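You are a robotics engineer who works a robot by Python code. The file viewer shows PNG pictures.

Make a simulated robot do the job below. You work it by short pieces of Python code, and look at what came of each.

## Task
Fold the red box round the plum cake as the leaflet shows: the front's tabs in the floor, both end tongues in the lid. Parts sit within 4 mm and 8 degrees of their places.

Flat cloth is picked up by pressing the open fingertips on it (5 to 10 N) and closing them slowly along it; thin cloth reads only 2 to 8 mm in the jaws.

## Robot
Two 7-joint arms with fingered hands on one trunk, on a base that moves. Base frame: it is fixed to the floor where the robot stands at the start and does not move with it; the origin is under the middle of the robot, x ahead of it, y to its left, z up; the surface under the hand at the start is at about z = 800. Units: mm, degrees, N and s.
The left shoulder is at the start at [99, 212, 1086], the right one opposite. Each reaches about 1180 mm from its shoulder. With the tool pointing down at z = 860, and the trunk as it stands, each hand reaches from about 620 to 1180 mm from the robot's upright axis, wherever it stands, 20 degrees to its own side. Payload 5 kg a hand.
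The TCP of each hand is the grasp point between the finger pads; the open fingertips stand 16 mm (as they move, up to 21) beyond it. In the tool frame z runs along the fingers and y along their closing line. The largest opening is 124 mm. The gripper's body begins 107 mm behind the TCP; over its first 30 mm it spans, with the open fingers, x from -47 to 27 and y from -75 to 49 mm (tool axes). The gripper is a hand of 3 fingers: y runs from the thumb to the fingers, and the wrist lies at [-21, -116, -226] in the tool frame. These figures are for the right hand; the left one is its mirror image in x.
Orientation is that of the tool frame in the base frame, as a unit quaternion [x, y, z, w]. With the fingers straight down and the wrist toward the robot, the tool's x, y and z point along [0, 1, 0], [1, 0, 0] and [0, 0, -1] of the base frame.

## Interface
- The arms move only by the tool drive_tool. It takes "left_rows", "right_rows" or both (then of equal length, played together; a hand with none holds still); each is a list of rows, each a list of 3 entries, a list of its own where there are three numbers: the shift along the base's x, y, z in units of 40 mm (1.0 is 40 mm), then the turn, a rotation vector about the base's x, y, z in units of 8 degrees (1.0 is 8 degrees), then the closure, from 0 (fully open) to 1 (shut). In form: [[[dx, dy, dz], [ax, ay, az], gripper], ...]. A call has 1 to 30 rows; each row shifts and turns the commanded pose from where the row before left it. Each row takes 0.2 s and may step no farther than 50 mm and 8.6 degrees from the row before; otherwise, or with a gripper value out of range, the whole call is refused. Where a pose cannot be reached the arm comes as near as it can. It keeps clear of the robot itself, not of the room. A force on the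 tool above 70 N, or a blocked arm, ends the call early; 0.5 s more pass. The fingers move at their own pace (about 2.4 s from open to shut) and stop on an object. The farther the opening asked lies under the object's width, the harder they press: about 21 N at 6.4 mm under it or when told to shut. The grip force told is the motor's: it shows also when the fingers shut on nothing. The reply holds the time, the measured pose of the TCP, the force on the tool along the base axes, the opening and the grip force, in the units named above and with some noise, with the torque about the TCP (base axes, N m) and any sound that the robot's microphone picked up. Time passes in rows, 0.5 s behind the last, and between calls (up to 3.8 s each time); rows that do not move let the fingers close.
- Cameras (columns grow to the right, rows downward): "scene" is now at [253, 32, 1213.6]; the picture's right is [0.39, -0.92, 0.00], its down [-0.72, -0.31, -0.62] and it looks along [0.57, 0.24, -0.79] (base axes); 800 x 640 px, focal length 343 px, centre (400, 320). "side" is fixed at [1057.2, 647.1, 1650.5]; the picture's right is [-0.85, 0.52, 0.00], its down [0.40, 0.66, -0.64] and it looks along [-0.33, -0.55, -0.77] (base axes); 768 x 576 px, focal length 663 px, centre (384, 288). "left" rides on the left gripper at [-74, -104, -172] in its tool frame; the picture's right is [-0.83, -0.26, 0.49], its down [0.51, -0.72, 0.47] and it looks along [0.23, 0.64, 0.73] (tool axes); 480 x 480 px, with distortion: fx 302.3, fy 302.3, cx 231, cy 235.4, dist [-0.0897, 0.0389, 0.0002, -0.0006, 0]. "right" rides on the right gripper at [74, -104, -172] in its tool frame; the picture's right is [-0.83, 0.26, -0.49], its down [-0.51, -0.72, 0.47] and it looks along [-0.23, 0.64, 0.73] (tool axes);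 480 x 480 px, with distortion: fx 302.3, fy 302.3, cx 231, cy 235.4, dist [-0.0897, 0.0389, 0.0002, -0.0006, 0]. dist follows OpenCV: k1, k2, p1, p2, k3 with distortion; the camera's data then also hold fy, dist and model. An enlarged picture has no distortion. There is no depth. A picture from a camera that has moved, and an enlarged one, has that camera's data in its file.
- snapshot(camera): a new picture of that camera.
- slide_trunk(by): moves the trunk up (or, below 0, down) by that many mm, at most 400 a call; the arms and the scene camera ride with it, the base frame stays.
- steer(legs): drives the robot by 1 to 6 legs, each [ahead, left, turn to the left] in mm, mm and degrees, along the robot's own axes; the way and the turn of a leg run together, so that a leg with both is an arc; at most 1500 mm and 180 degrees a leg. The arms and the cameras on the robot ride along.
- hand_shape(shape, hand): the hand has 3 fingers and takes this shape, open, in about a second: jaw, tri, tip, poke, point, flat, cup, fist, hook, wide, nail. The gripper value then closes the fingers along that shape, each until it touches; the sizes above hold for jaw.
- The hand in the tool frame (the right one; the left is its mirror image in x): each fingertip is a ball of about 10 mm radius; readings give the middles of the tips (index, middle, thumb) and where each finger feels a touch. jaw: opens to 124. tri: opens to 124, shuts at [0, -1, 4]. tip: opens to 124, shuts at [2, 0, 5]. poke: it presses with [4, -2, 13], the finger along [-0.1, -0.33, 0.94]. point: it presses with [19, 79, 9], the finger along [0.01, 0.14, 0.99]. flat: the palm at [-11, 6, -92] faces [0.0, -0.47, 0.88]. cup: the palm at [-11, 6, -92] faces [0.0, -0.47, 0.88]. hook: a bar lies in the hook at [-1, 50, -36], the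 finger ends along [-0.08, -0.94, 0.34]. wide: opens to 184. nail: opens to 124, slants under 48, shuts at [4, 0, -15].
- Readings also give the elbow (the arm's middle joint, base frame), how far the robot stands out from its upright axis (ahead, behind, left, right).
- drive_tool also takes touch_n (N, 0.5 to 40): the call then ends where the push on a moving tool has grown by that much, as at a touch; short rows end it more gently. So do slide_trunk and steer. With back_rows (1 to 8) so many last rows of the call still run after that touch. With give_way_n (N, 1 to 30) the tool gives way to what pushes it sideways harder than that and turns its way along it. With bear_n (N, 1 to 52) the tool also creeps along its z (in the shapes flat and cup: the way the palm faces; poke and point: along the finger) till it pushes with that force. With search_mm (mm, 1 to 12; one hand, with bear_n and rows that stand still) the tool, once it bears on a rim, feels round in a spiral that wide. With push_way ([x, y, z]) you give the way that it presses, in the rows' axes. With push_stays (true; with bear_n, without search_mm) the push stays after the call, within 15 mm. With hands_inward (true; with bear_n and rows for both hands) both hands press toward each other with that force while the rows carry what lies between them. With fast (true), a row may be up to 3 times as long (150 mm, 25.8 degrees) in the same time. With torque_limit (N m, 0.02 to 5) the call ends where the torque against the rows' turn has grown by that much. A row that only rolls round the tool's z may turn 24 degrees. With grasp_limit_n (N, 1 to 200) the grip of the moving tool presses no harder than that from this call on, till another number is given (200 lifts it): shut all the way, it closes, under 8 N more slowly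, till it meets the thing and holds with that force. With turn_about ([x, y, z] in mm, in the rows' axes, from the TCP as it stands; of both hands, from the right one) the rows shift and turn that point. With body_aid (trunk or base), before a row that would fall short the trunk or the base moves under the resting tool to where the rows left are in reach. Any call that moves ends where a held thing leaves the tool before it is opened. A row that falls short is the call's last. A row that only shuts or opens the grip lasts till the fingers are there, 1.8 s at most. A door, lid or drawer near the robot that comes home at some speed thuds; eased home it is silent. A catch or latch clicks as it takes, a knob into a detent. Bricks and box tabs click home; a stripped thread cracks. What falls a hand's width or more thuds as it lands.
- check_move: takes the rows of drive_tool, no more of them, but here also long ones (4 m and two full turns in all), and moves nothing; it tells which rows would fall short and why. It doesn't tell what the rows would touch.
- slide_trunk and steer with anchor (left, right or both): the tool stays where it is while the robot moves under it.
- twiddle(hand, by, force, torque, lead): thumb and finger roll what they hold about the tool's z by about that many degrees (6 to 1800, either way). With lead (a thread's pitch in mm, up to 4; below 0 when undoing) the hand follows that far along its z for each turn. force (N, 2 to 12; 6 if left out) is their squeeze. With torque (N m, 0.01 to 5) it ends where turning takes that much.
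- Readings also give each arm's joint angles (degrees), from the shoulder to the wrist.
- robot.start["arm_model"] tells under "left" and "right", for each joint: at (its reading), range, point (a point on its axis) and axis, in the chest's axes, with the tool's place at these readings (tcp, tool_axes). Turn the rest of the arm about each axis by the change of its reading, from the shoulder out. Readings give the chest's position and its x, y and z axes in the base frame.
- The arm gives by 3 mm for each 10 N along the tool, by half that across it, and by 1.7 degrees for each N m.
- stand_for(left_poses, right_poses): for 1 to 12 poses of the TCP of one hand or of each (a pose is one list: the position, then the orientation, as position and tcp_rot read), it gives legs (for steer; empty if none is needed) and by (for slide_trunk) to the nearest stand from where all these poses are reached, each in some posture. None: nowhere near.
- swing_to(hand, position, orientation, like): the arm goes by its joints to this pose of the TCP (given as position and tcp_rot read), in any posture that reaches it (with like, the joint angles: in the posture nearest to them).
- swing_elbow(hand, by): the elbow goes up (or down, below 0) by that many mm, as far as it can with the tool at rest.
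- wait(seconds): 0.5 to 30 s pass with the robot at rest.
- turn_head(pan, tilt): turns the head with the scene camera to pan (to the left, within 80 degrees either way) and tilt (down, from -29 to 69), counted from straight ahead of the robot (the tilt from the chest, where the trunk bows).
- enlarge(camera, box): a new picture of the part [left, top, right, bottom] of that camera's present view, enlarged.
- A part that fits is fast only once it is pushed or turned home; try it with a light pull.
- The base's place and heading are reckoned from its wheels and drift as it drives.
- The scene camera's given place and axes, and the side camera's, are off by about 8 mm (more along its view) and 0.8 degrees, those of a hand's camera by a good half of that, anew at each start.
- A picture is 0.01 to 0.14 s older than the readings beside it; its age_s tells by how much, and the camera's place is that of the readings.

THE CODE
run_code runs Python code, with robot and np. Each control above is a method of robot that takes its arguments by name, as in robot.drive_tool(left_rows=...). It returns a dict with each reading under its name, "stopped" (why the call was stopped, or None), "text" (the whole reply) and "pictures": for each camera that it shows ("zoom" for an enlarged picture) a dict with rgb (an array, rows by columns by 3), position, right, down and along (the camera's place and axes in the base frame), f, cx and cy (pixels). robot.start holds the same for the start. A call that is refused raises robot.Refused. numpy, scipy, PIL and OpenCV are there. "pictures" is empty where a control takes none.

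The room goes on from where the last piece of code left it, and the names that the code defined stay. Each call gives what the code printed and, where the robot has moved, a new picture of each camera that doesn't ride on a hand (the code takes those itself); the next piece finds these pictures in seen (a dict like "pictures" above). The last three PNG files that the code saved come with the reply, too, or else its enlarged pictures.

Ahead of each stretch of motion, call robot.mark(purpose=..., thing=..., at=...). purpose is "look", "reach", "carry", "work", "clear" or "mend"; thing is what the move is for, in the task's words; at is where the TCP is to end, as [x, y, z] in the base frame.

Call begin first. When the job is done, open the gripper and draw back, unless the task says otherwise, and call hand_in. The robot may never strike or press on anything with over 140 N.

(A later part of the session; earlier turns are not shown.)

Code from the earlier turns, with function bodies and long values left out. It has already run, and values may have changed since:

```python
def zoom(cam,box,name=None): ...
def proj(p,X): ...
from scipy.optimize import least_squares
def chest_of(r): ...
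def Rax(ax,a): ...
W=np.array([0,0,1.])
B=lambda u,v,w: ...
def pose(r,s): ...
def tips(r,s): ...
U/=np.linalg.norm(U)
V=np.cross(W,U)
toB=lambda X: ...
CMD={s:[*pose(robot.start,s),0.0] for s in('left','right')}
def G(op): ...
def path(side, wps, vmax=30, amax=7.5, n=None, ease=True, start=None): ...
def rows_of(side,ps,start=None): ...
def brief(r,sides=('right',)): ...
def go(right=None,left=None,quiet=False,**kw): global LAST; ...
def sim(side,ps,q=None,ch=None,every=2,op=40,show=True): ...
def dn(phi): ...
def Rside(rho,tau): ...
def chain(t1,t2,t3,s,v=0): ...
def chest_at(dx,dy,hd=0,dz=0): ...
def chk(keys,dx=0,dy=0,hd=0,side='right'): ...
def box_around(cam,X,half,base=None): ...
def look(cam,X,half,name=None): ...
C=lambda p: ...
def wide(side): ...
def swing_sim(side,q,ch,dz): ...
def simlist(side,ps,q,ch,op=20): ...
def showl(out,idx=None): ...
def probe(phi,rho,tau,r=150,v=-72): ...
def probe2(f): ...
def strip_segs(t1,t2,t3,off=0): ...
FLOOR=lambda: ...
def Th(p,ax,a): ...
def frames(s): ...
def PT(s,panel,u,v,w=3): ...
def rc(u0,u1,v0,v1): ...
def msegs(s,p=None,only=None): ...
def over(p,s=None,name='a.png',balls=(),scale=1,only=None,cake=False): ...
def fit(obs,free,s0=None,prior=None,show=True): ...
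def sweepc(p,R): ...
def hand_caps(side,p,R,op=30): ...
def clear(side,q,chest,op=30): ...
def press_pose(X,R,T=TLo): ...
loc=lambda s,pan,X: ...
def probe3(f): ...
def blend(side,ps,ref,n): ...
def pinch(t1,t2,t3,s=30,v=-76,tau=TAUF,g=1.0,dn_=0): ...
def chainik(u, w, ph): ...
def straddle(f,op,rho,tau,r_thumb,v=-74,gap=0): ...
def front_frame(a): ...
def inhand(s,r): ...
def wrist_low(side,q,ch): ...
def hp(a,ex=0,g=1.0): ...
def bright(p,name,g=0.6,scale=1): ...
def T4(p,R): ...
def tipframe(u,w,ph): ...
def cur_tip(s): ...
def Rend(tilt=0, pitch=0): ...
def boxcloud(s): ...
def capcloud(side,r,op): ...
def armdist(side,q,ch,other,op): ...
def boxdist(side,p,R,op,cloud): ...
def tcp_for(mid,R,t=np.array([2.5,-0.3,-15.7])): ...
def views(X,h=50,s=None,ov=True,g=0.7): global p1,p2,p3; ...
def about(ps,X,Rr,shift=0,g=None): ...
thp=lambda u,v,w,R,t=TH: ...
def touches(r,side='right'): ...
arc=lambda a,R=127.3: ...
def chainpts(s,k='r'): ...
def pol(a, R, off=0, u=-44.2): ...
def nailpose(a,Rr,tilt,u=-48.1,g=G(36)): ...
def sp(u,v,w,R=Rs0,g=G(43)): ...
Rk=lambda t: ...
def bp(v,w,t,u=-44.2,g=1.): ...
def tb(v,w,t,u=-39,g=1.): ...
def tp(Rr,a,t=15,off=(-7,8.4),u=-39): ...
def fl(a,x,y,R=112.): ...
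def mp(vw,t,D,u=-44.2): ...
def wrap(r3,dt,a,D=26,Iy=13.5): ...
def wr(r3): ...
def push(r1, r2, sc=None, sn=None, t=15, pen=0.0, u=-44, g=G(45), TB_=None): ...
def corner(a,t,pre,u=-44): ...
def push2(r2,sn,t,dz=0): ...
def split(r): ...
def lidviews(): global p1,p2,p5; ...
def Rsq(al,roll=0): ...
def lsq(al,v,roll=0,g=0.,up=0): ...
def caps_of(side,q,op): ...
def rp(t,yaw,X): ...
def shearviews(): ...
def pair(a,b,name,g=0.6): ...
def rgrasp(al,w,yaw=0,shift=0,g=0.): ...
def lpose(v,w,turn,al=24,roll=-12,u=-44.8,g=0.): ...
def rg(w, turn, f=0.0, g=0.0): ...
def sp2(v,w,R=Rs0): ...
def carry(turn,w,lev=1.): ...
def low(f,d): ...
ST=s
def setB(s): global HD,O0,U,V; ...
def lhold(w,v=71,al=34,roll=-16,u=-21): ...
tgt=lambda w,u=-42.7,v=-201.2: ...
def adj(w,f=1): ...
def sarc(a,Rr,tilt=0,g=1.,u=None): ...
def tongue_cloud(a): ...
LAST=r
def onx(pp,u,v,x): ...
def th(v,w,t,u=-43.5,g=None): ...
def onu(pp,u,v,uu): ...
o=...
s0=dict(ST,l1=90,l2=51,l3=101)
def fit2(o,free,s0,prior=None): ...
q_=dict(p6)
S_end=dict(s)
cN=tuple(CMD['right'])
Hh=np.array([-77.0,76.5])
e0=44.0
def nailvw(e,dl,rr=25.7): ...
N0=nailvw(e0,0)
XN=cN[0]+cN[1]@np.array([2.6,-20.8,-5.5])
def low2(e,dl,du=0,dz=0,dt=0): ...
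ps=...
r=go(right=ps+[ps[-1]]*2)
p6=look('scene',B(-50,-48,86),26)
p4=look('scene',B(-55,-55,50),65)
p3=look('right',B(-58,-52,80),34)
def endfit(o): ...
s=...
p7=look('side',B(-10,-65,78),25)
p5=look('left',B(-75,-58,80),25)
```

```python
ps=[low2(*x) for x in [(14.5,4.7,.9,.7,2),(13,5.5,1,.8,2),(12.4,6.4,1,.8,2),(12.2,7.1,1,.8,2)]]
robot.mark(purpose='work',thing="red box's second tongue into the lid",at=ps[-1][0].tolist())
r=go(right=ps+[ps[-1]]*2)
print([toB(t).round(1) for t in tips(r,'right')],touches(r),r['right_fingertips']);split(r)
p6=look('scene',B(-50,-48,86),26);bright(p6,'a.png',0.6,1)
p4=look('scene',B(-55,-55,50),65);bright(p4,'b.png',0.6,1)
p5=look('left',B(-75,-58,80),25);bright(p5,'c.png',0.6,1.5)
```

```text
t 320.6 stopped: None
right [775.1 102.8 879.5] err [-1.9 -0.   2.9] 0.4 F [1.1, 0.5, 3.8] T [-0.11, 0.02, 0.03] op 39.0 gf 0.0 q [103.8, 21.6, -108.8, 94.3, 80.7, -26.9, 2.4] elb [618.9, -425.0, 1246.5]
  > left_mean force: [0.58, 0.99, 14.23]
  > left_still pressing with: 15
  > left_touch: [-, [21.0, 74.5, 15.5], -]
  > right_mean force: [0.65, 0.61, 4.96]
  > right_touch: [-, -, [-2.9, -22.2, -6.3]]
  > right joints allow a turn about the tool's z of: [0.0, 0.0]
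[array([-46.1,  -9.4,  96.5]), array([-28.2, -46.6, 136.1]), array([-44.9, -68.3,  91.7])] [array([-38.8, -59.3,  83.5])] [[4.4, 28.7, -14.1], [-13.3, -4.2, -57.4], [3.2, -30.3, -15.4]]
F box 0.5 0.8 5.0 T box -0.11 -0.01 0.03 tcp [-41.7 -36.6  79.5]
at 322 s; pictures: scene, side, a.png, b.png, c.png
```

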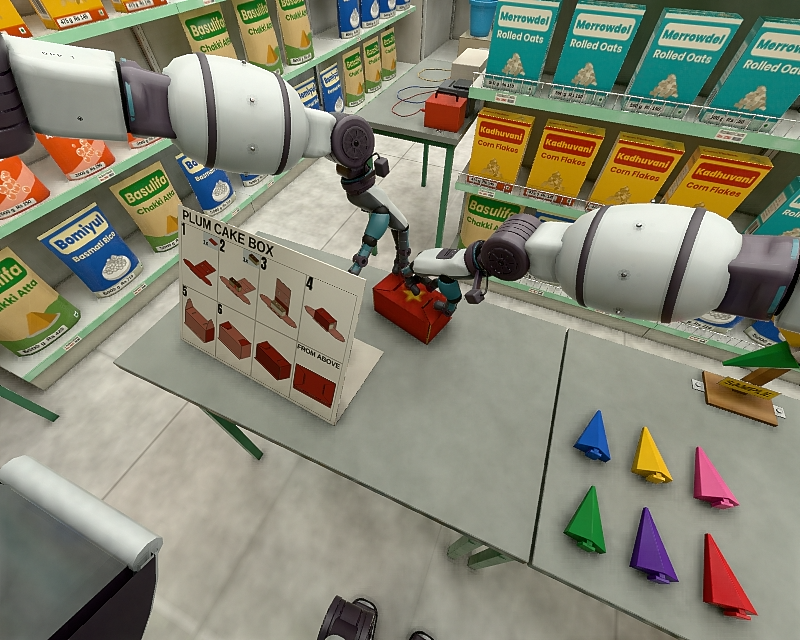

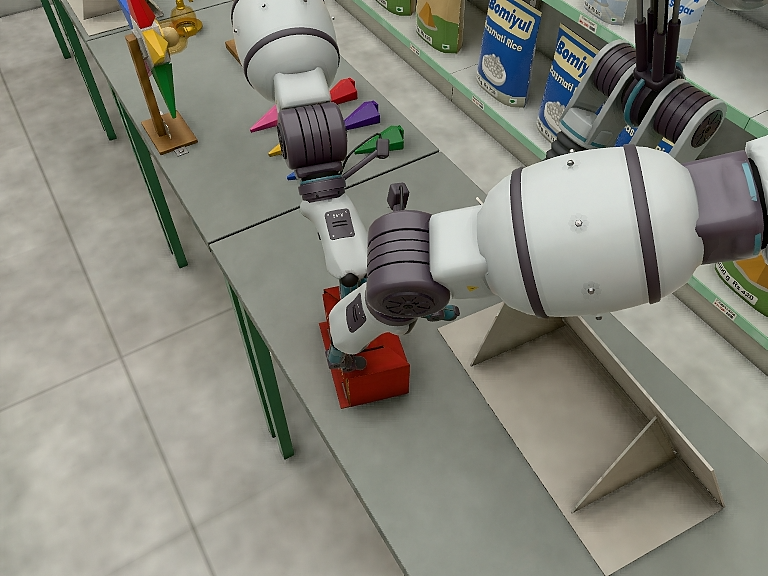

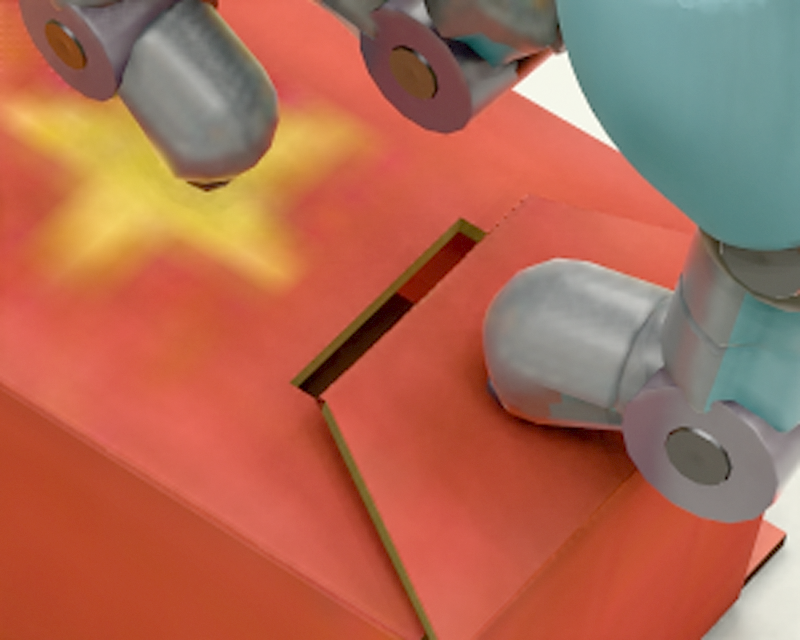

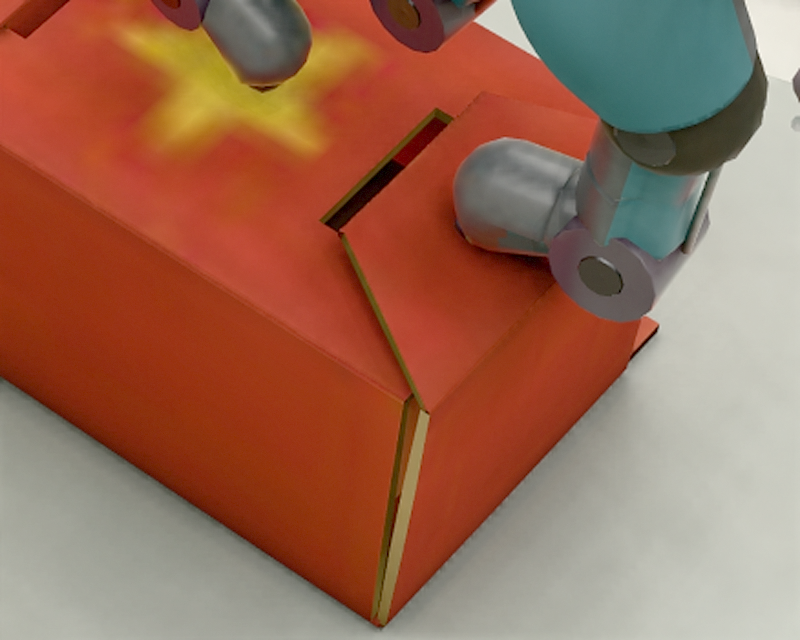

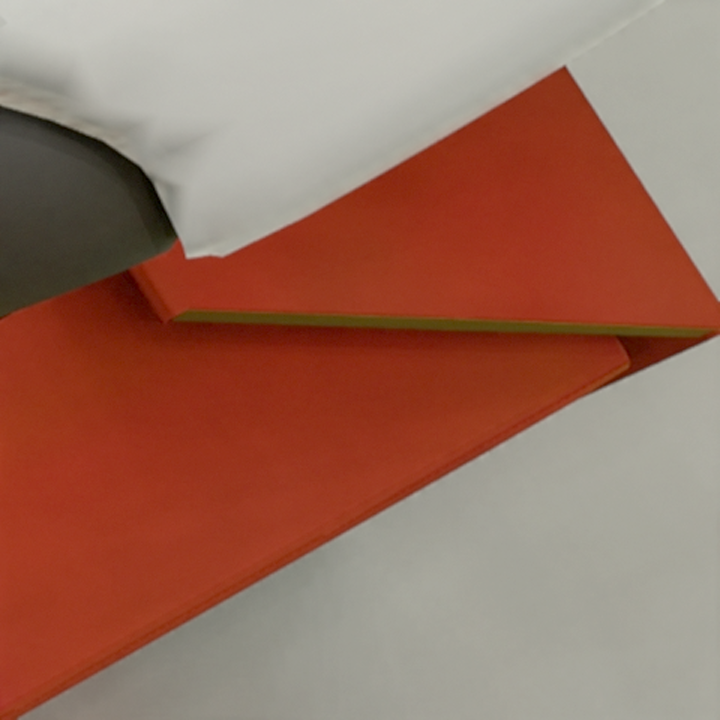

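```python
s=endfit([(p6,(328,403),'flapl',(-20.5,192,0)),(p6,(318,400),'flapl',(-20.5,192,3)),(p6,(528,195),'flapl',(-68,192,0)),(p4,(429,412),'endl',(0,155,0)),(p4,(345,235),'flapl',(-20.5,192,0)),(p4,(482,92),'flapl',(-68,192,0))])
for l3 in (103,98,94,90,86,82):
    s_=dict(s,l3=l3);a=loc(s_,'lid',PT(s_,'tonguel',-44,192,2.85));b=loc(s_,'lid',PT(s_,'tonguel',-44,207.3,2.85))
    print(l3,'inner face v at lid top',round(a[1]+(b[1]-a[1])*(0.15-a[2])/(b[2]-a[2]),2),'tip',b.round(1))
```

```text
{'l1': 87.1, 'l2': 81.4} res [-5, -4, 0, 11, 1, 0, 3, 9, -3, -3, 1, 0]
elev 11.6 [[100.6, 46.5, 6.5], [124.6, 49.5, 6.5], [94.5, 47.8, -1.9], [94.5, 47.6, -8.8]]
103 inner face v at lid top 49.17 tip [112.5  49.3   6.5]
98 inner face v at lid top 48.39 tip [112.4  48.    6.6]
94 inner face v at lid top 47.77 tip [112.4  46.9   6.5]
90 inner face v at lid top 47.15 tip [112.5  45.9   6.5]
86 inner face v at lid top 46.51 tip [112.5  44.8   6.3]
82 inner face v at lid top 45.85 tip [112.5  43.7   6.1]
at 322 s; pictures: none, as the robot has not moved
```

```python
s2_=dict(S_end,l1=89.0,l2=71.2)
def pj(p,s_,pan,X): return proj(C(p),PT(s_,pan,*X))
def res(x):
    s_=dict(S_end,l1=x[0],l2=x[1])
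    e=list(pj(p5,s_,'flapl',(-20.5,192,0))-pj(p5,s2_,'flapl',(-20.5,192,0))-np.array([-2,0])/1.5)+list(pj(p5,s_,'endl',(0,155,0))-pj(p5,s2_,'endl',(0,155,0))-np.array([23,-20])/1.5)
    e+=list((pj(p6,s_,'flapl',(-20.5,192,0))-pj(p6,s2_,'flapl',(-20.5,192,0))-np.array([4,30])))+list((pj(p6,s_,'flapl',(-68,192,0))-pj(p6,s2_,'flapl',(-68,192,0))-np.array([1,28])))
    return np.array(e)
x=least_squares(res,[87,80]);print(x.x,180-x.x.sum(),res(x.x).round(1))
# direction of the flap's near edge in the left camera
for el in (10,12,14,16,18,20):
    s_=dict(S_end,l1=87.1,l2=180-87.1-el);d=pj(p5,s_,'flapl',(0,155,0))-pj(p5,s_,'flapl',(-20.5,192,0));print(el,round(np.degrees(np.arctan2(d[1],d[0])),2),end=' | ')
print('seen now',np.degrees(np.arctan2(326-309,700-188)),'before',np.degrees(np.arctan2(346-307,690-187)))
d=pj(p5,S_end,'lid',(72,78,0))-pj(p5,S_end,'lid',(72,20,0));print('lid edge model',np.degrees(np.arctan2(d[1],d[0])),'seen',np.degrees(np.arctan2(358-708,620-0)))
```

```text
[87.  80.9] 12.187900431089133 [-2.5  3.1  4.9  1.5  0.6 -2.9  2.6 -0.8]
10 0.98 | 12 1.52 | 14 2.11 | 16 2.75 | 18 3.46 | 20 4.23 | seen now 1.9017002928923252 before 4.433546201727663
lid edge model -30.110427955032005 seen -29.445428729925595
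at 322 s; pictures: none, as the robot has not moved
```

```python
c=tuple(CMD['right'])
ps=[(c[0]+dv*V+dw*W,c[1],c[2]) for dv,dw in [(1,1),(2.6,2),(4.2,2.5),(5.4,2.6)]]
robot.mark(purpose='work',thing="red box's second tongue into the lid",at=ps[-1][0].tolist())
r=go(right=ps+[ps[-1]]*2)
print([toB(t).round(1) for t in tips(r,'right')],touches(r),r['right_fingertips']);split(r)
p6=look('scene',B(-50,-48,86),26);bright(p6,'a.png',0.6,1)
p4=look('scene',B(-55,-55,50),65);bright(p4,'b.png',0.6,1)
p5=look('left',B(-75,-58,80),25);bright(p5,'c.png',0.6,1.5)
```

```text
t 323.4 stopped: None
right [776.8 106.5 880.6] err [-1.7 -1.5  1.4] 0.4 F [-0.8, -0.3, 1.2] T [0.01, -0.03, -0.01] op 40.0 gf 0.0 q [103.7, 21.2, -108.6, 93.9, 80.9, -27.0, 2.2] elb [620.9, -421.0, 1248.2]
  > left_mean force: [-0.28, 1.52, 14.59]
  > left_still pressing with: 15
  > left_touch: [-, [20.6, 74.9, 15.6], -]
  > right_mean force: [-0.51, -1.47, 2.05]
  > right_touch: [-, -, [-1.7, -21.4, -8.0]]
  > right joints allow a turn about the tool's z of: [0.0, 0.0]
[array([-45.5,  -5.4,  97.6]), array([-27.6, -42.6, 137.2]), array([-44. , -64.4,  95.9])] [array([-39.4, -54.6,  86.4])] [[4.4, 28.7, -14.1], [-13.3, -4.2, -57.4], [2.9, -30.1, -18.5]]
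F box -0.1 -1.6 2.0 T box 0.02 -0.03 -0.01 tcp [-41.1 -32.5  80.6]
at 327 s; pictures: scene, side, a.png, b.png, c.png
```

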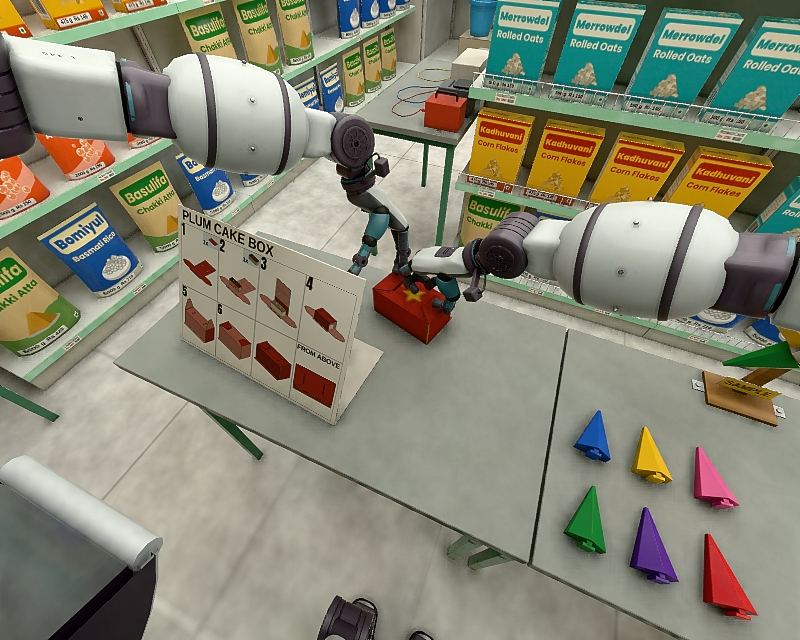

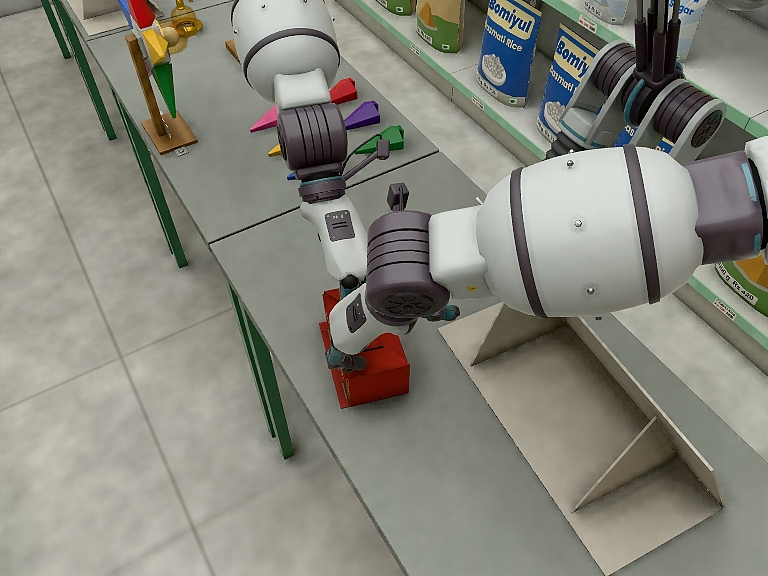

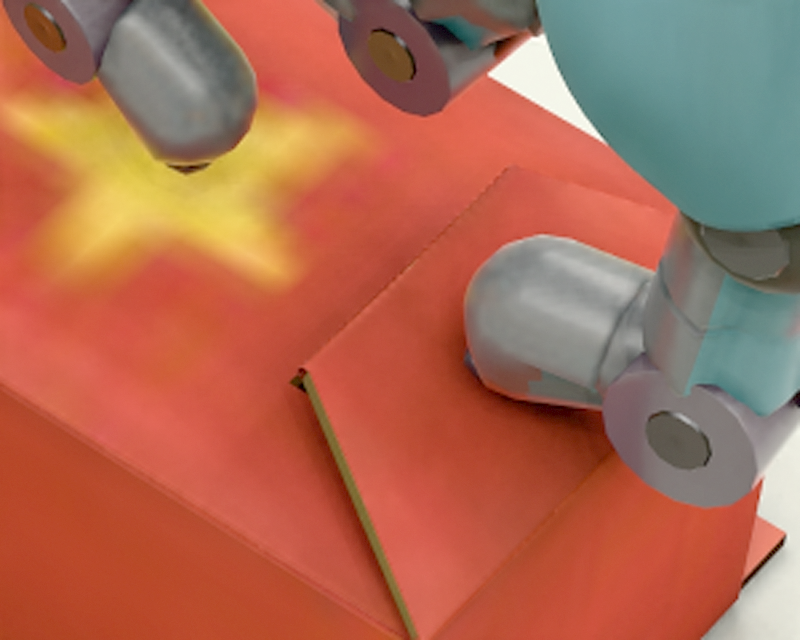

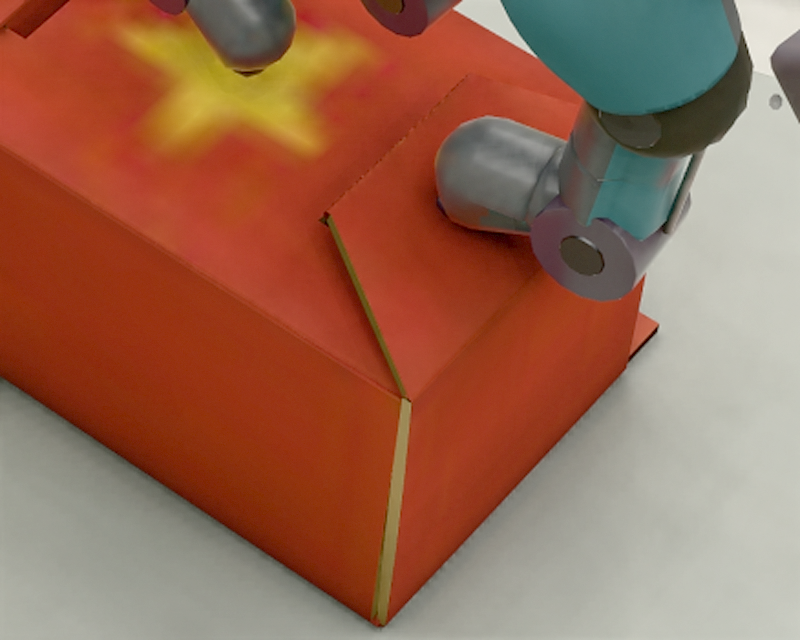

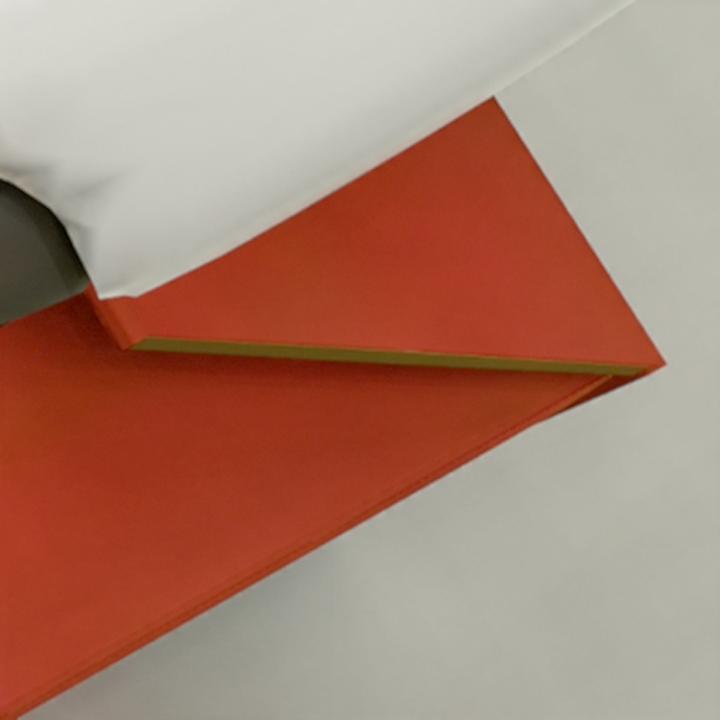

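```python
c=tuple(CMD['right'])
ps=[(c[0]+dv*V-d*W+du*U,c[1],c[2]) for d,dv,du in [(1.5,.3,0),(3.3,.6,.2),(5.1,.9,.5),(6.9,1.1,.7),(8.6,1.2,.8),(10.2,1.3,.8),(11.6,1.3,.8),(12.6,1.3,.8)]]
robot.mark(purpose='work',thing="red box's second tongue into the lid",at=(c[0]-7*W+1.3*V).tolist())
r=go(right=ps+[ps[-1]]*2,touch_n=17)
print([toB(t).round(1) for t in tips(r,'right')],touches(r),r['right_fingertips']);split(r)
p6=look('scene',B(-50,-48,86),26);bright(p6,'a.png',0.6,1)
p4=look('scene',B(-55,-55,50),65);bright(p4,'b.png',0.6,1)
p5=look('left',B(-75,-58,80),25);bright(p5,'c.png',0.6,1.5)
```

```text
t 329.6 stopped: None
right [777.  106.9 873.7] err [-2.7 -2.1  7.1] 0.2 F [0.0, -3.3, 11.9] T [-0.33, 0.12, 0.03] op 39.0 gf 0.0 q [103.2, 20.7, -108.6, 93.1, 80.9, -27.2, 1.8] elb [623.5, -417.0, 1247.1]
  > left_mean force: [0.83, 1.05, 13.73]
  > left_still pressing with: 15
  > left_touch: [-, [20.2, 75.1, 15.5], -]
  > right_mean force: [-1.09, -3.77, 11.68]
  > right_touch: [-, -, [0.9, -30.5, -7.9]]
  > right joints allow a turn about the tool's z of: [0.0, 0.0]
  > heard: click
[array([-45.5,  -4.8,  90.4]), array([-27.8, -41.6, 130.5]), array([-44.1, -62.8,  89.1])] [array([-42. , -63.2,  78.7])] [[4.4, 28.7, -14.1], [-13.3, -4.2, -57.4], [3.0, -29.2, -18.2]]
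F box -0.0 -3.9 11.7 T box -0.35 0.02 0.03 tcp [-41.1 -32.1  73.7]
at 332 s; pictures: scene, side, a.png, b.png, c.png
```

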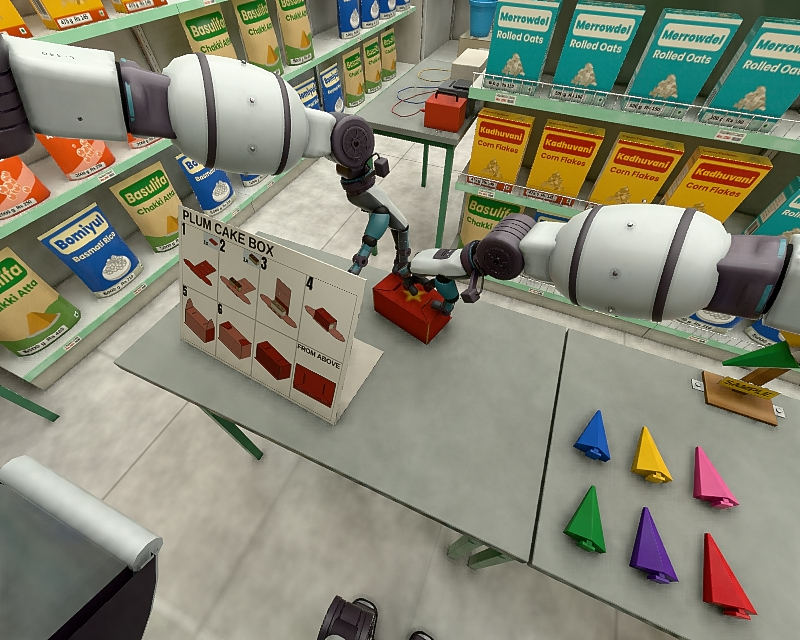

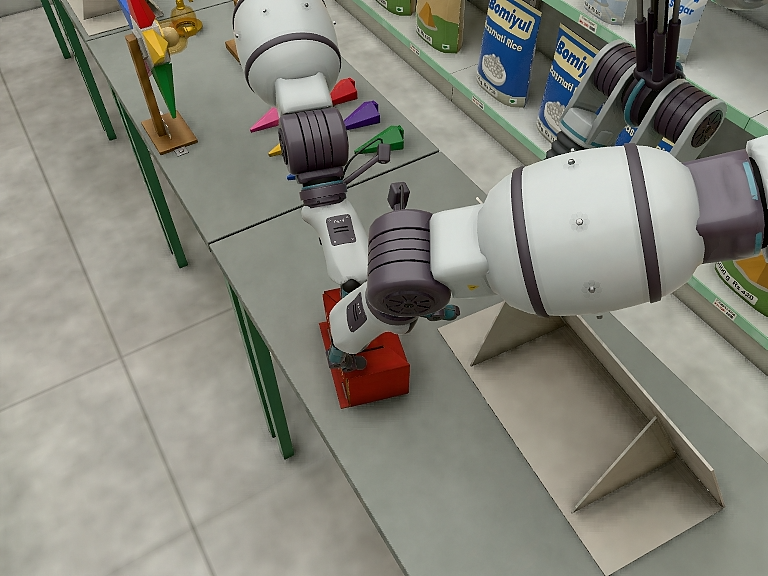

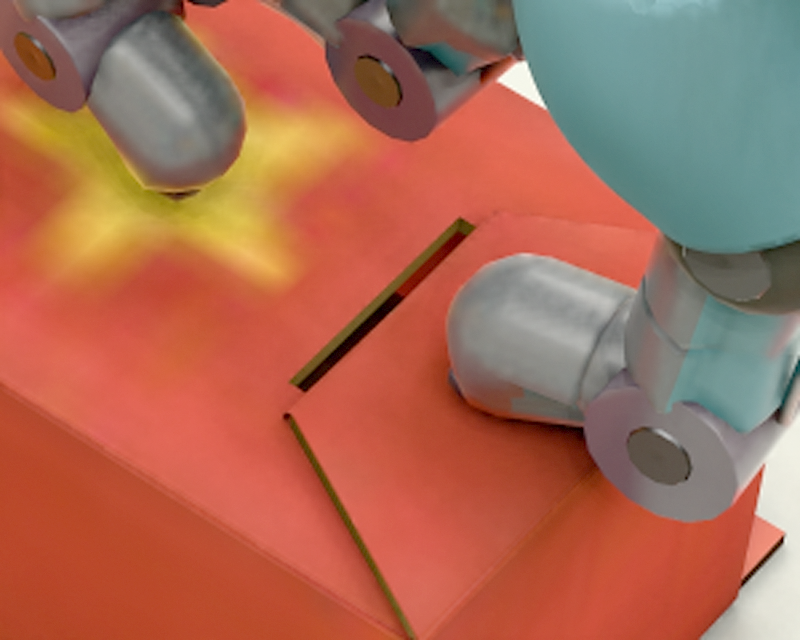

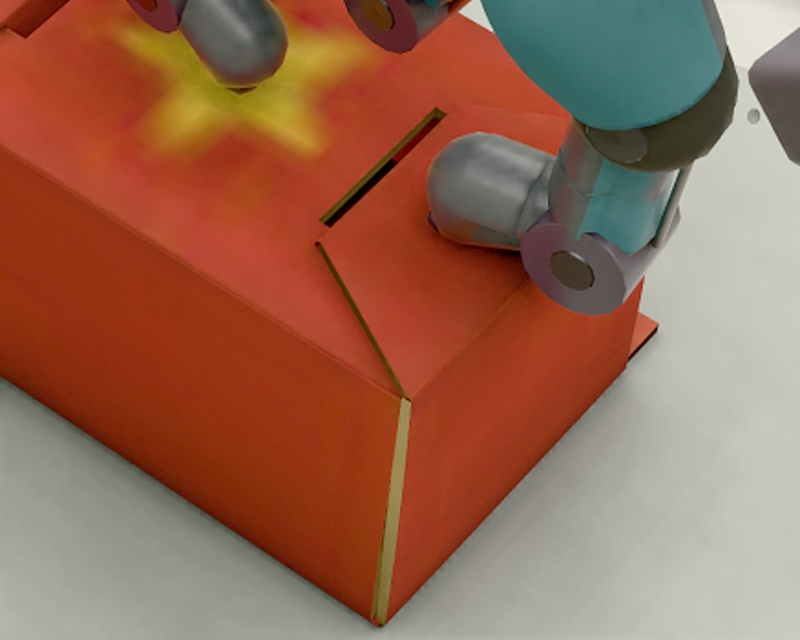

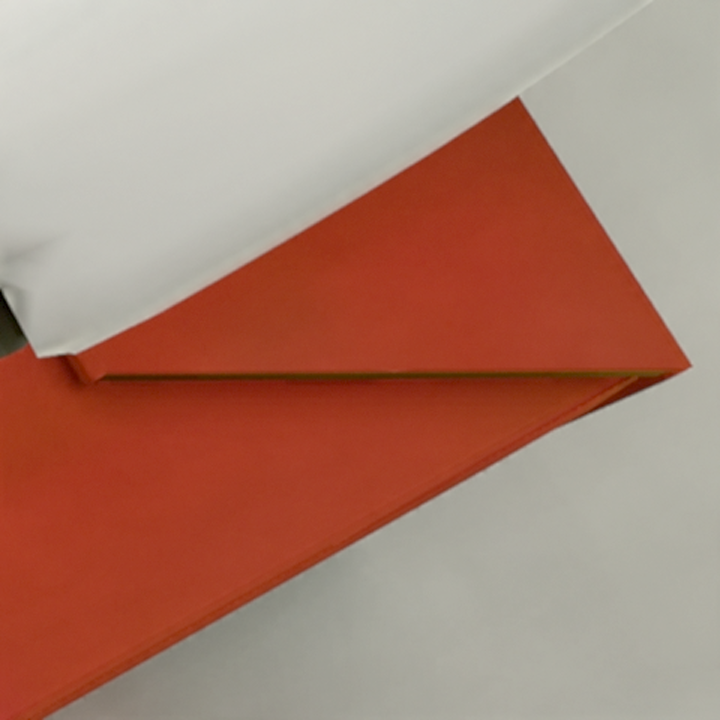

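```python
cr=tuple(CMD['right']);pl,Rl=pose(LAST,'left');CMD['left']=[pl,Rl,0.];cl=tuple(CMD['left'])
pR=path('right',[(cr[0]+14*W,cr[1],cr[2]),(cr[0]+55*W-25*V,cr[1],0.45),(cr[0]+125*W-120*V,cr[1],0.)],n=12)
pL=path('left',[(pl+10*W,Rl,0.),(pl+50*W+18*V+5*U,Rl,0.),(pl+125*W+85*V+10*U,Rl,0.)],n=12)
ch=chest_of(LAST)
oR=simlist('right',pR,np.array(LAST['right_joint angles']),ch,80);oL=simlist('left',pL,np.array(LAST['left_joint angles']),ch,124)
showl(oR,[0,3,7,11]);showl(oL,[0,3,7,11])
print([armdist('right',oR[i][0],ch,caps_of('left',oL[i][0],124),124*(1-pR[i][2])) for i in range(12)])
print([ (toB(p).round().tolist(),round(g_,2)) for p,R,g_ in pR])
print(robot.check_move(right_rows=rows_of('right',pR),left_rows=rows_of('left',pL))['text'][:300])
```

```text
0 e0.0 [ 103   20 -108   93   81  -27    1] [ 618 -417 1247] (107, 'thumb1')
    3 e0.0 [ 106   23 -108   96   83  -29    2] [ 614 -437 1268] (141, 'thumb1')
    7 e0.0 [ 110   30 -107  104   85  -31    1] [ 594 -491 1300] (153, 'palm')
    11 e0.0 [ 112   37 -106  109   89  -33   -2] [ 567 -540 1317] (165, 'fing1')
    0 e0.0 [ 117   55 -116   94  108  -60   15] [ 463  514 1332] (76, 'thumb2')
    3 e0.0 [ 119   56 -115   93  109  -63   14] [ 457  518 1344] (91, 'thumb2')
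    7 e0.0 [ 122   57 -114   90  112  -69   10] [ 447  524 1360] (90, 'thumb2')
    11 e0.0 [ 124   58 -113   86  114  -73    7] [ 440  528 1368] (100, 'thumb2')
[(8, 'fing1', 'fing2'), (9, 'fing1', 'fing2'), (16, 'fing1', 'fing2'), (30, 'fing1', 'fing2'), (46, 'fing1', 'fing2'), (64, 'fing1', 'fing2'), (85, 'fing1', 'fing2'), (108, 'fing1', 'fing2'), (131, 'fing1', 'fing2'), (153, 'fing1', 'fing2'), (172, 'fing1', 'fing2'), (187, 'fing1', 'fing2')]
[([-39.0, -29.0, 76.0], 0.69), ([-39.0, -30.0, 87.0], 0.66), ([-39.0, -35.0, 99.0], 0.59), ([-39.0, -45.0, 111.0], 0.52), ([-39.0, -56.0, 123.0], 0.44), ([-39.0, -68.0, 136.0], 0.36), ([-39.0, -82.0, 149.0], 0.29), ([-39.0, -97.0, 161.0], 0.21), ([-39.0, -112.0, 171.0], 0.14), ([-39.0, -127.0, 180.0], 0.08), ([-39.0, -139.0, 187.0], 0.04), ([-39.0, -149.0, 192.0], 0.0)]
every row is in reach
left fingertips at the last pose, as now bent (base frame): [[850.0, 257.0, 1014.0], [856.0, 279.0, 1006.0], [744.0, 319.0, 1091.0]]
right fingertips at the last pose, as now bent (base frame): [[748.0, 20.0, 1009.0], [754.0, -21.0, 1048.0], [733.0, -37.0, 1007.0]]
at 332 s; pictures: scene, side
```

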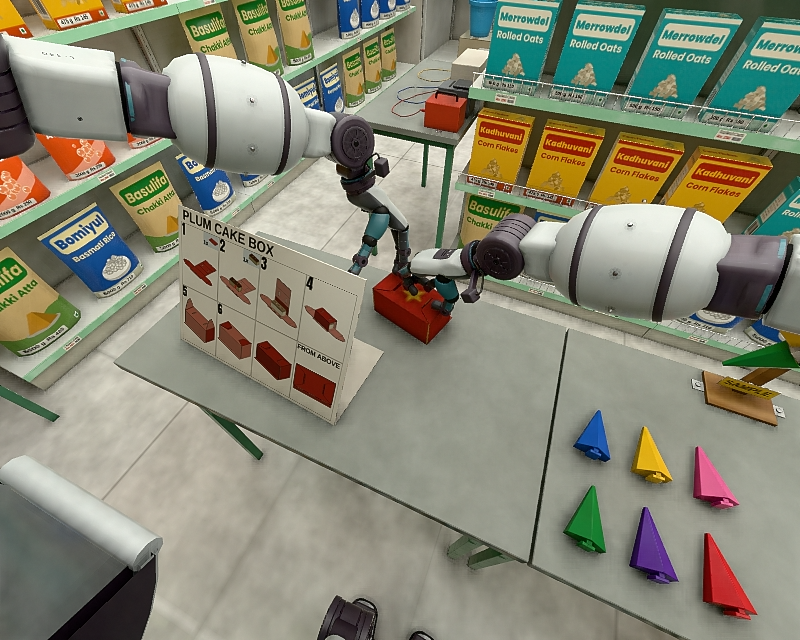

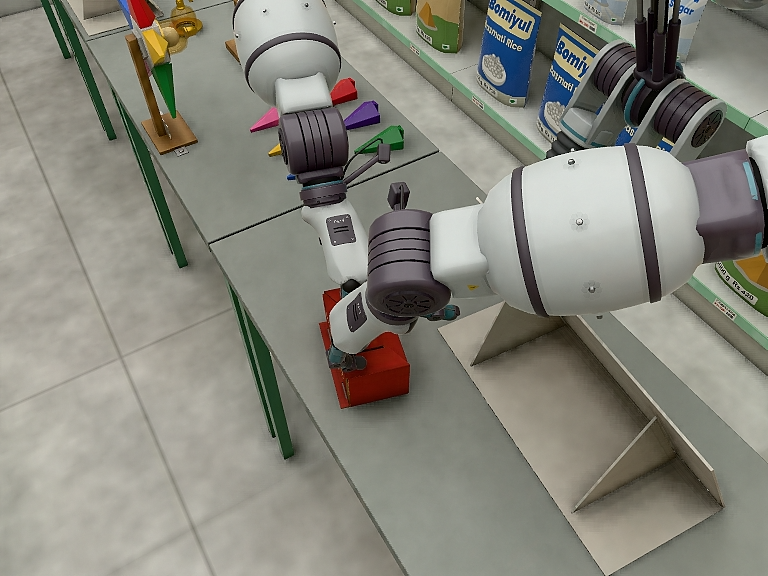

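```python
g0=cr[2]
pR=[(cr[0]+4*W-0.8*V,cr[1],g0),(cr[0]+11*W-2*V,cr[1],g0)]
pR+=path('right',[(cr[0]+26*W-7*V,cr[1],g0),(cr[0]+65*W-40*V,cr[1],0.45),(cr[0]+120*W-140*V,cr[1],0.)],n=11,start=pR[-1])
pL=[(pl+2*W,Rl,0.),(pl+7*W,Rl,0.)]
pL+=path('left',[(pl+20*W+5*V+1*U,Rl,0.),(pl+48*W+50*V+8*U,Rl,0.),(pl+75*W+185*V+15*U,Rl,0.)],n=11,start=pL[-1])
oL=simlist('left',pL,np.array(LAST['left_joint angles']),ch,124);showl(oL,[0,3,6,9,12])
cm=robot.check_move(right_rows=rows_of('right',pR),left_rows=rows_of('left',pL))['text'];print(cm[:200])
if cm.startswith('every row') and min(o[3][0] for o in oL)>40:
    robot.mark(purpose='clear',thing="red box",at=pR[-1][0].tolist())
    r=go(right=pR,left=pL)
    p1=look('side',B(-40,0,45),95);p2=look('scene',B(-44,0,45),95)
    bright(p1,'a.png',0.65,1);bright(p2,'b.png',0.65,1)
    p8=look('side',B(3,0,8),60);bright(p8,'c.png',0.6,1)
```

```text
0 e0.0 [ 116   55 -116   93  108  -60   15] [ 465  513 1330] (74, 'thumb2')
    3 e0.0 [ 118   55 -115   93  109  -62   14] [ 459  517 1339] (86, 'thumb2')
    6 e0.0 [ 119   57 -114   86  112  -67    7] [ 450  523 1344] (105, 'thumb2')
    9 e0.0 [ 119   57 -113   78  115  -71   -1] [ 448  525 1344] (116, 'thumb2')
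    12 e0.0 [ 118   57 -113   71  116  -74   -7] [ 451  523 1340] (125, 'thumb2')
every row is in reach
left fingertips at the last pose, as now bent (base frame): [[882.0, 352.0, 964.0], [888.0, 373.0, 956.0], [776.0, 413.0, 1041.0]]
right fingertips at the last pose, as now bent 
t 335.7 stopped: None
right [738.6 -24.8 986.1] err [-2.2  0.7 -0.5] 0.2 F [0.3, -0.7, -0.1] T [0.0, 0.01, -0.02] op 111.3 gf 0.1 q [112.4, 39.4, -107.5, 111.2, 88.8, -31.8, -3.6] elb [558.1, -556.4, 1320.9]
left [ 829.4  387.5 1003.9] err [-4.4  2.5 -5.6] 1.5 F [-0.2, 0.3, 1.6] T [-0.01, 0.0, 0.0] op 115.3 gf 0.1 q [118.1, 56.5, -113.1, 71.1, 116.6, -74.6, -7.3] elb [455.7, 525.9, 1338.2]
  > left joints allow a turn about the tool's z of: [70.0, -140.0]
  > right joints allow a turn about the tool's z of: [0.0, -170.0]
at 339 s; pictures: scene, side, a.png, b.png, c.png
```

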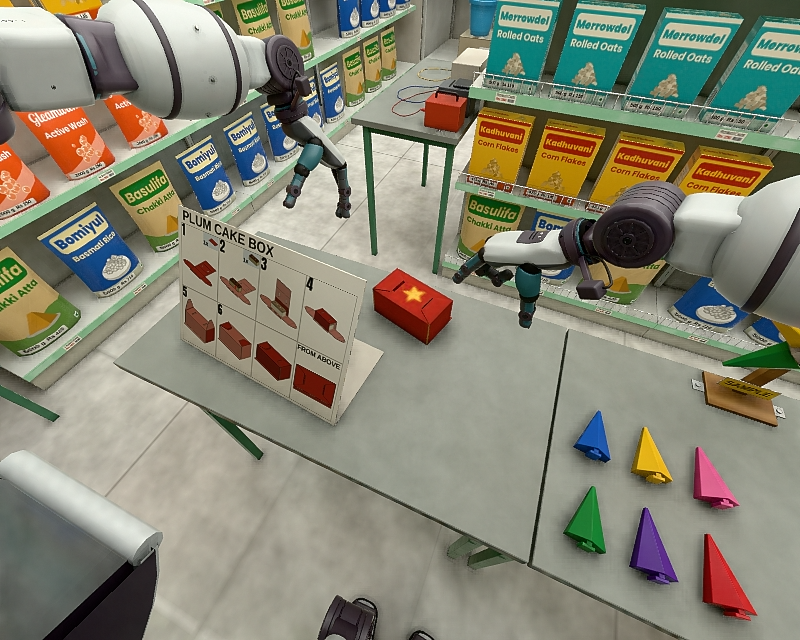

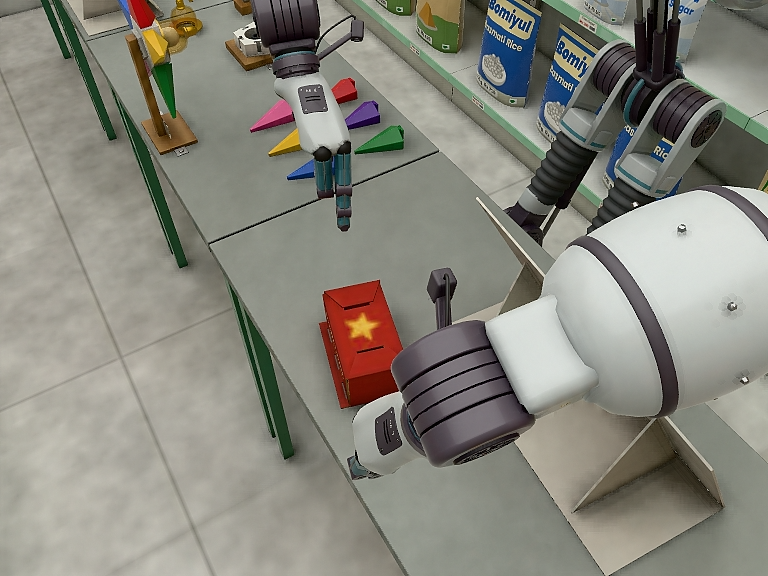

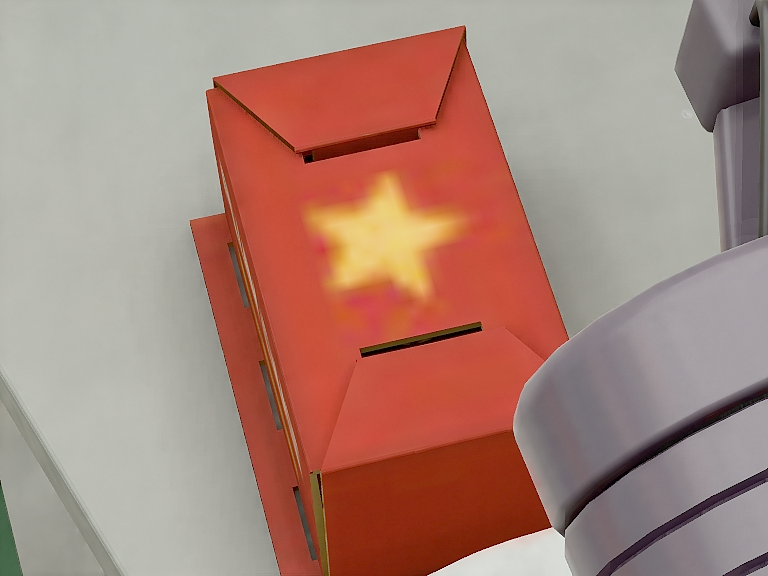

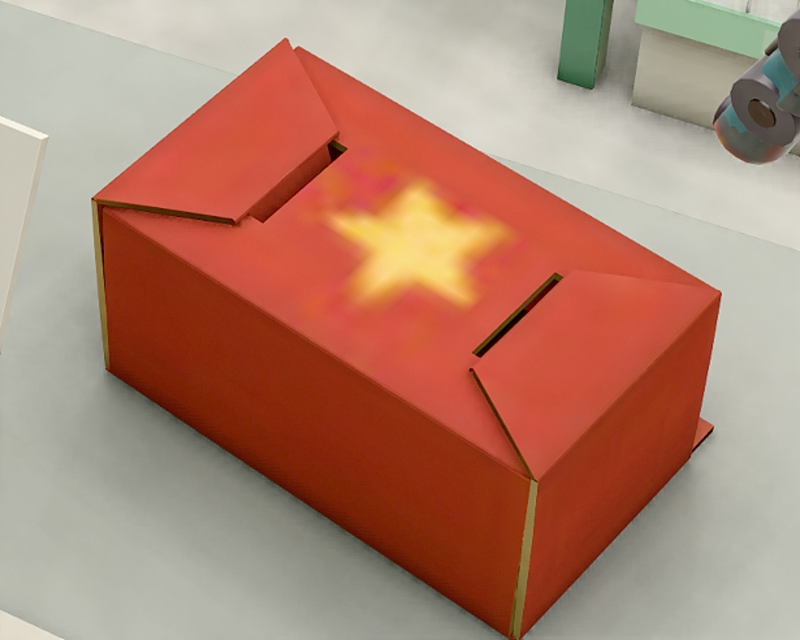

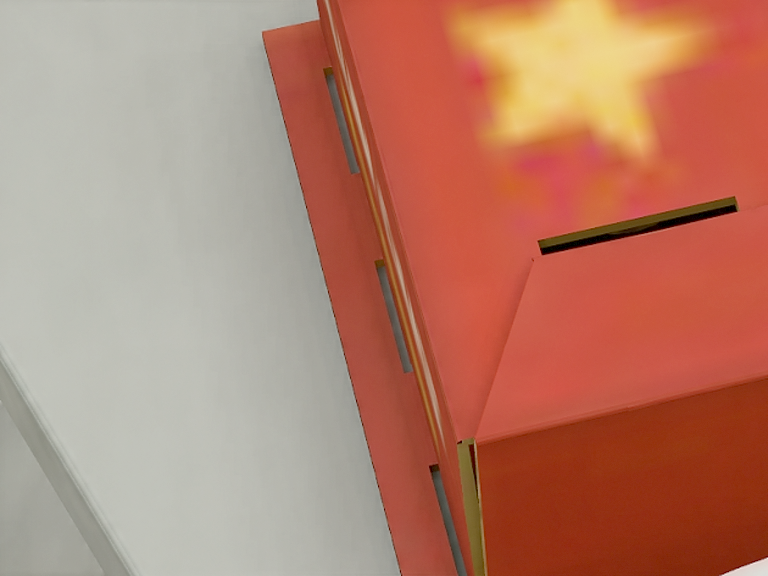

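```python
o=[(p2,(93,199),'endr',(0,-155,0)),(p2,(288,38),'endr',(-88.2,-155,0)),(p2,(234,219),'flapr',(-20.5,-192,0)),(p2,(339,131),'flapr',(-68,-192,0)),(p2,(107,369),'endr',(0,-80,0)),
(p2,(538,482),'endl',(0,155,0)),(p2,(721,293),'endl',(-88.2,155,0)),(p2,(474,367),'flapl',(-20.5,192,0)),(p2,(714,425),'floor',(-102.6,80,3)),(p2,(473,353),'lid',(95.8,38,0)),(p2,(557,273),'lid',(135.8,38,0)),(p2,(347,149),'lid',(135.8,-38,0)),(p2,(263,222),'lid',(95.8,-38,0)),
(p1,(213,77),'endl',(-88.2,155,0)),(p1,(465,26),'endl',(0,155,0)),(p1,(297,149),'flapl',(-68,192,0)),(p1,(436,120),'flapl',(-20.5,192,0)),(p1,(191,220),'floor',(-102.6,80,3)),(p1,(322,474),'endr',(-88.2,-155,0)),(p1,(360,348),'lid',(135.8,-38,0)),(p1,(481,322),'lid',(95.8,-38,0)),(p1,(305,164),'lid',(135.8,38,0)),(p1,(420,139),'lid',(95.8,38,0))]
s=fit(o,'x y yaw t1 t2 r1 r2 l1 l2',dict(S_end,l1=90,l2=90,l3=91,t1=92,t2=88))
SF=s
za=look('side',B(2,-45,5),30);zb=look('side',B(2,50,5),30)
zl=look('left',B(-30,30,35),90)
for p in (za,zb):
    pass
pair(za,zb,'a.png',0.55)
q_=dict(zb);q_['rgb']=255*(zb['rgb']/255.)**0.55;over(q_,s,'b.png',only=['floor','front'])
lf=zoom('scene',[170,200,380,430]);bright(lf,'c.png',0.8,1)
```

```text
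{'x': 742.0, 'y': 152.8, 'yaw': 163.7, 't1': 92.1, 't2': 88.4, 'r1': 89.9, 'r2': 89.9, 'l1': 90.7, 'l2': 89.9} res [-3, 2, -4, 2, 2, 1, 1, -1, -3, -4, -1, 3, 1, 2, -4, -1, 1, 0, -3, 0, -2, -1, 2, 1, 0, 2, -1, 0, 0, -1, -1, 1, -1, 0, -3, -1, -1, 1, -2, 0, -1, -2, -1, 0, 1, 0]
at 344 s; pictures: a.png, b.png, c.png
```

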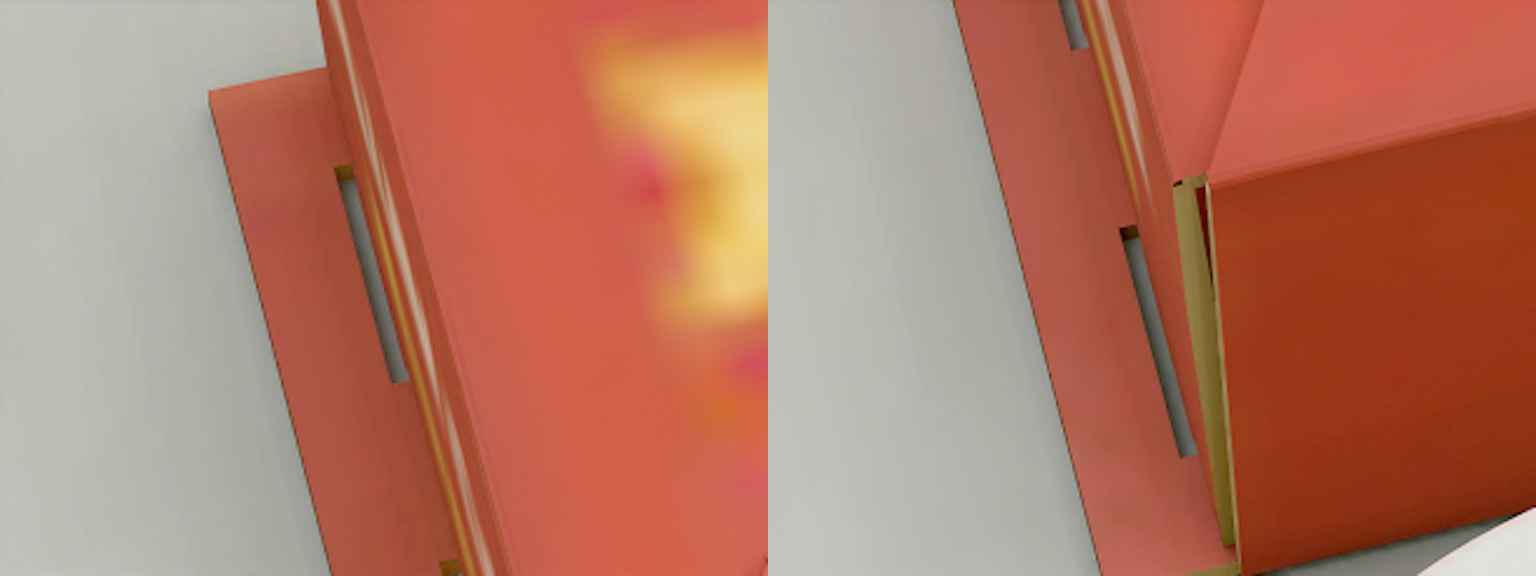

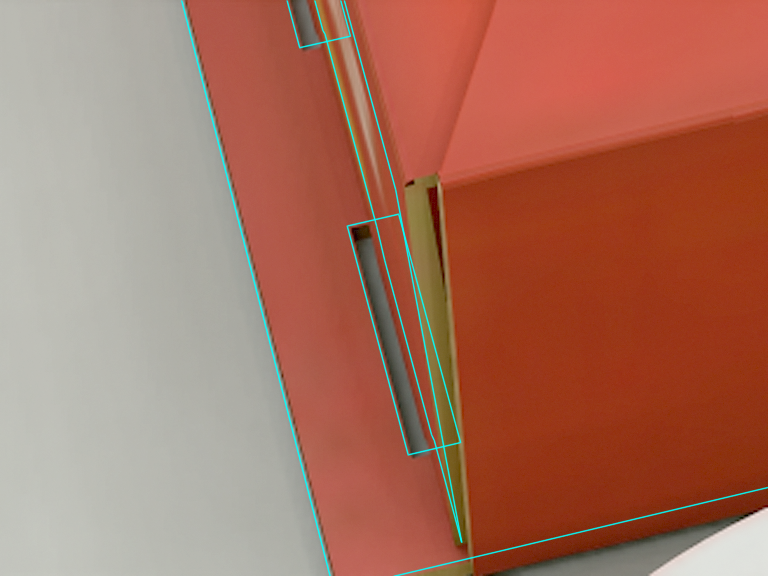

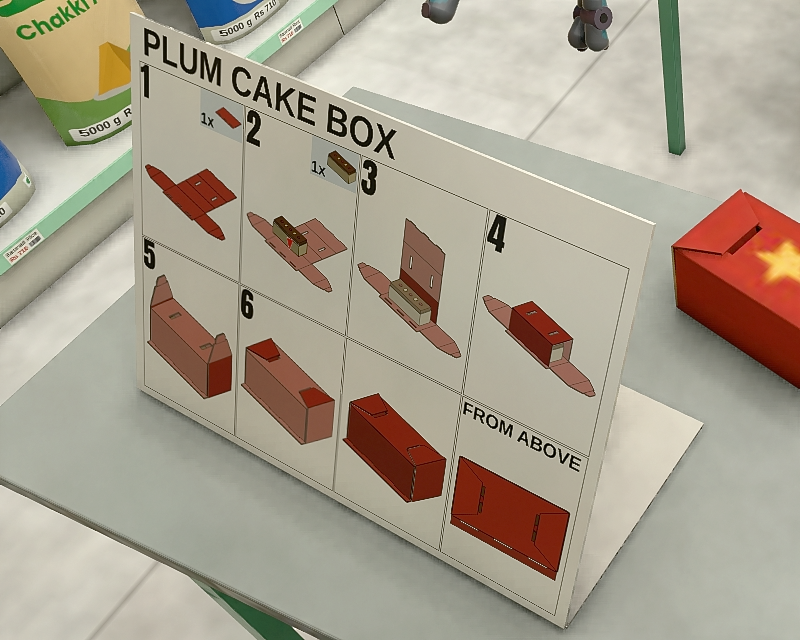

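Request:
hand_in()

```text
Handed in.
```

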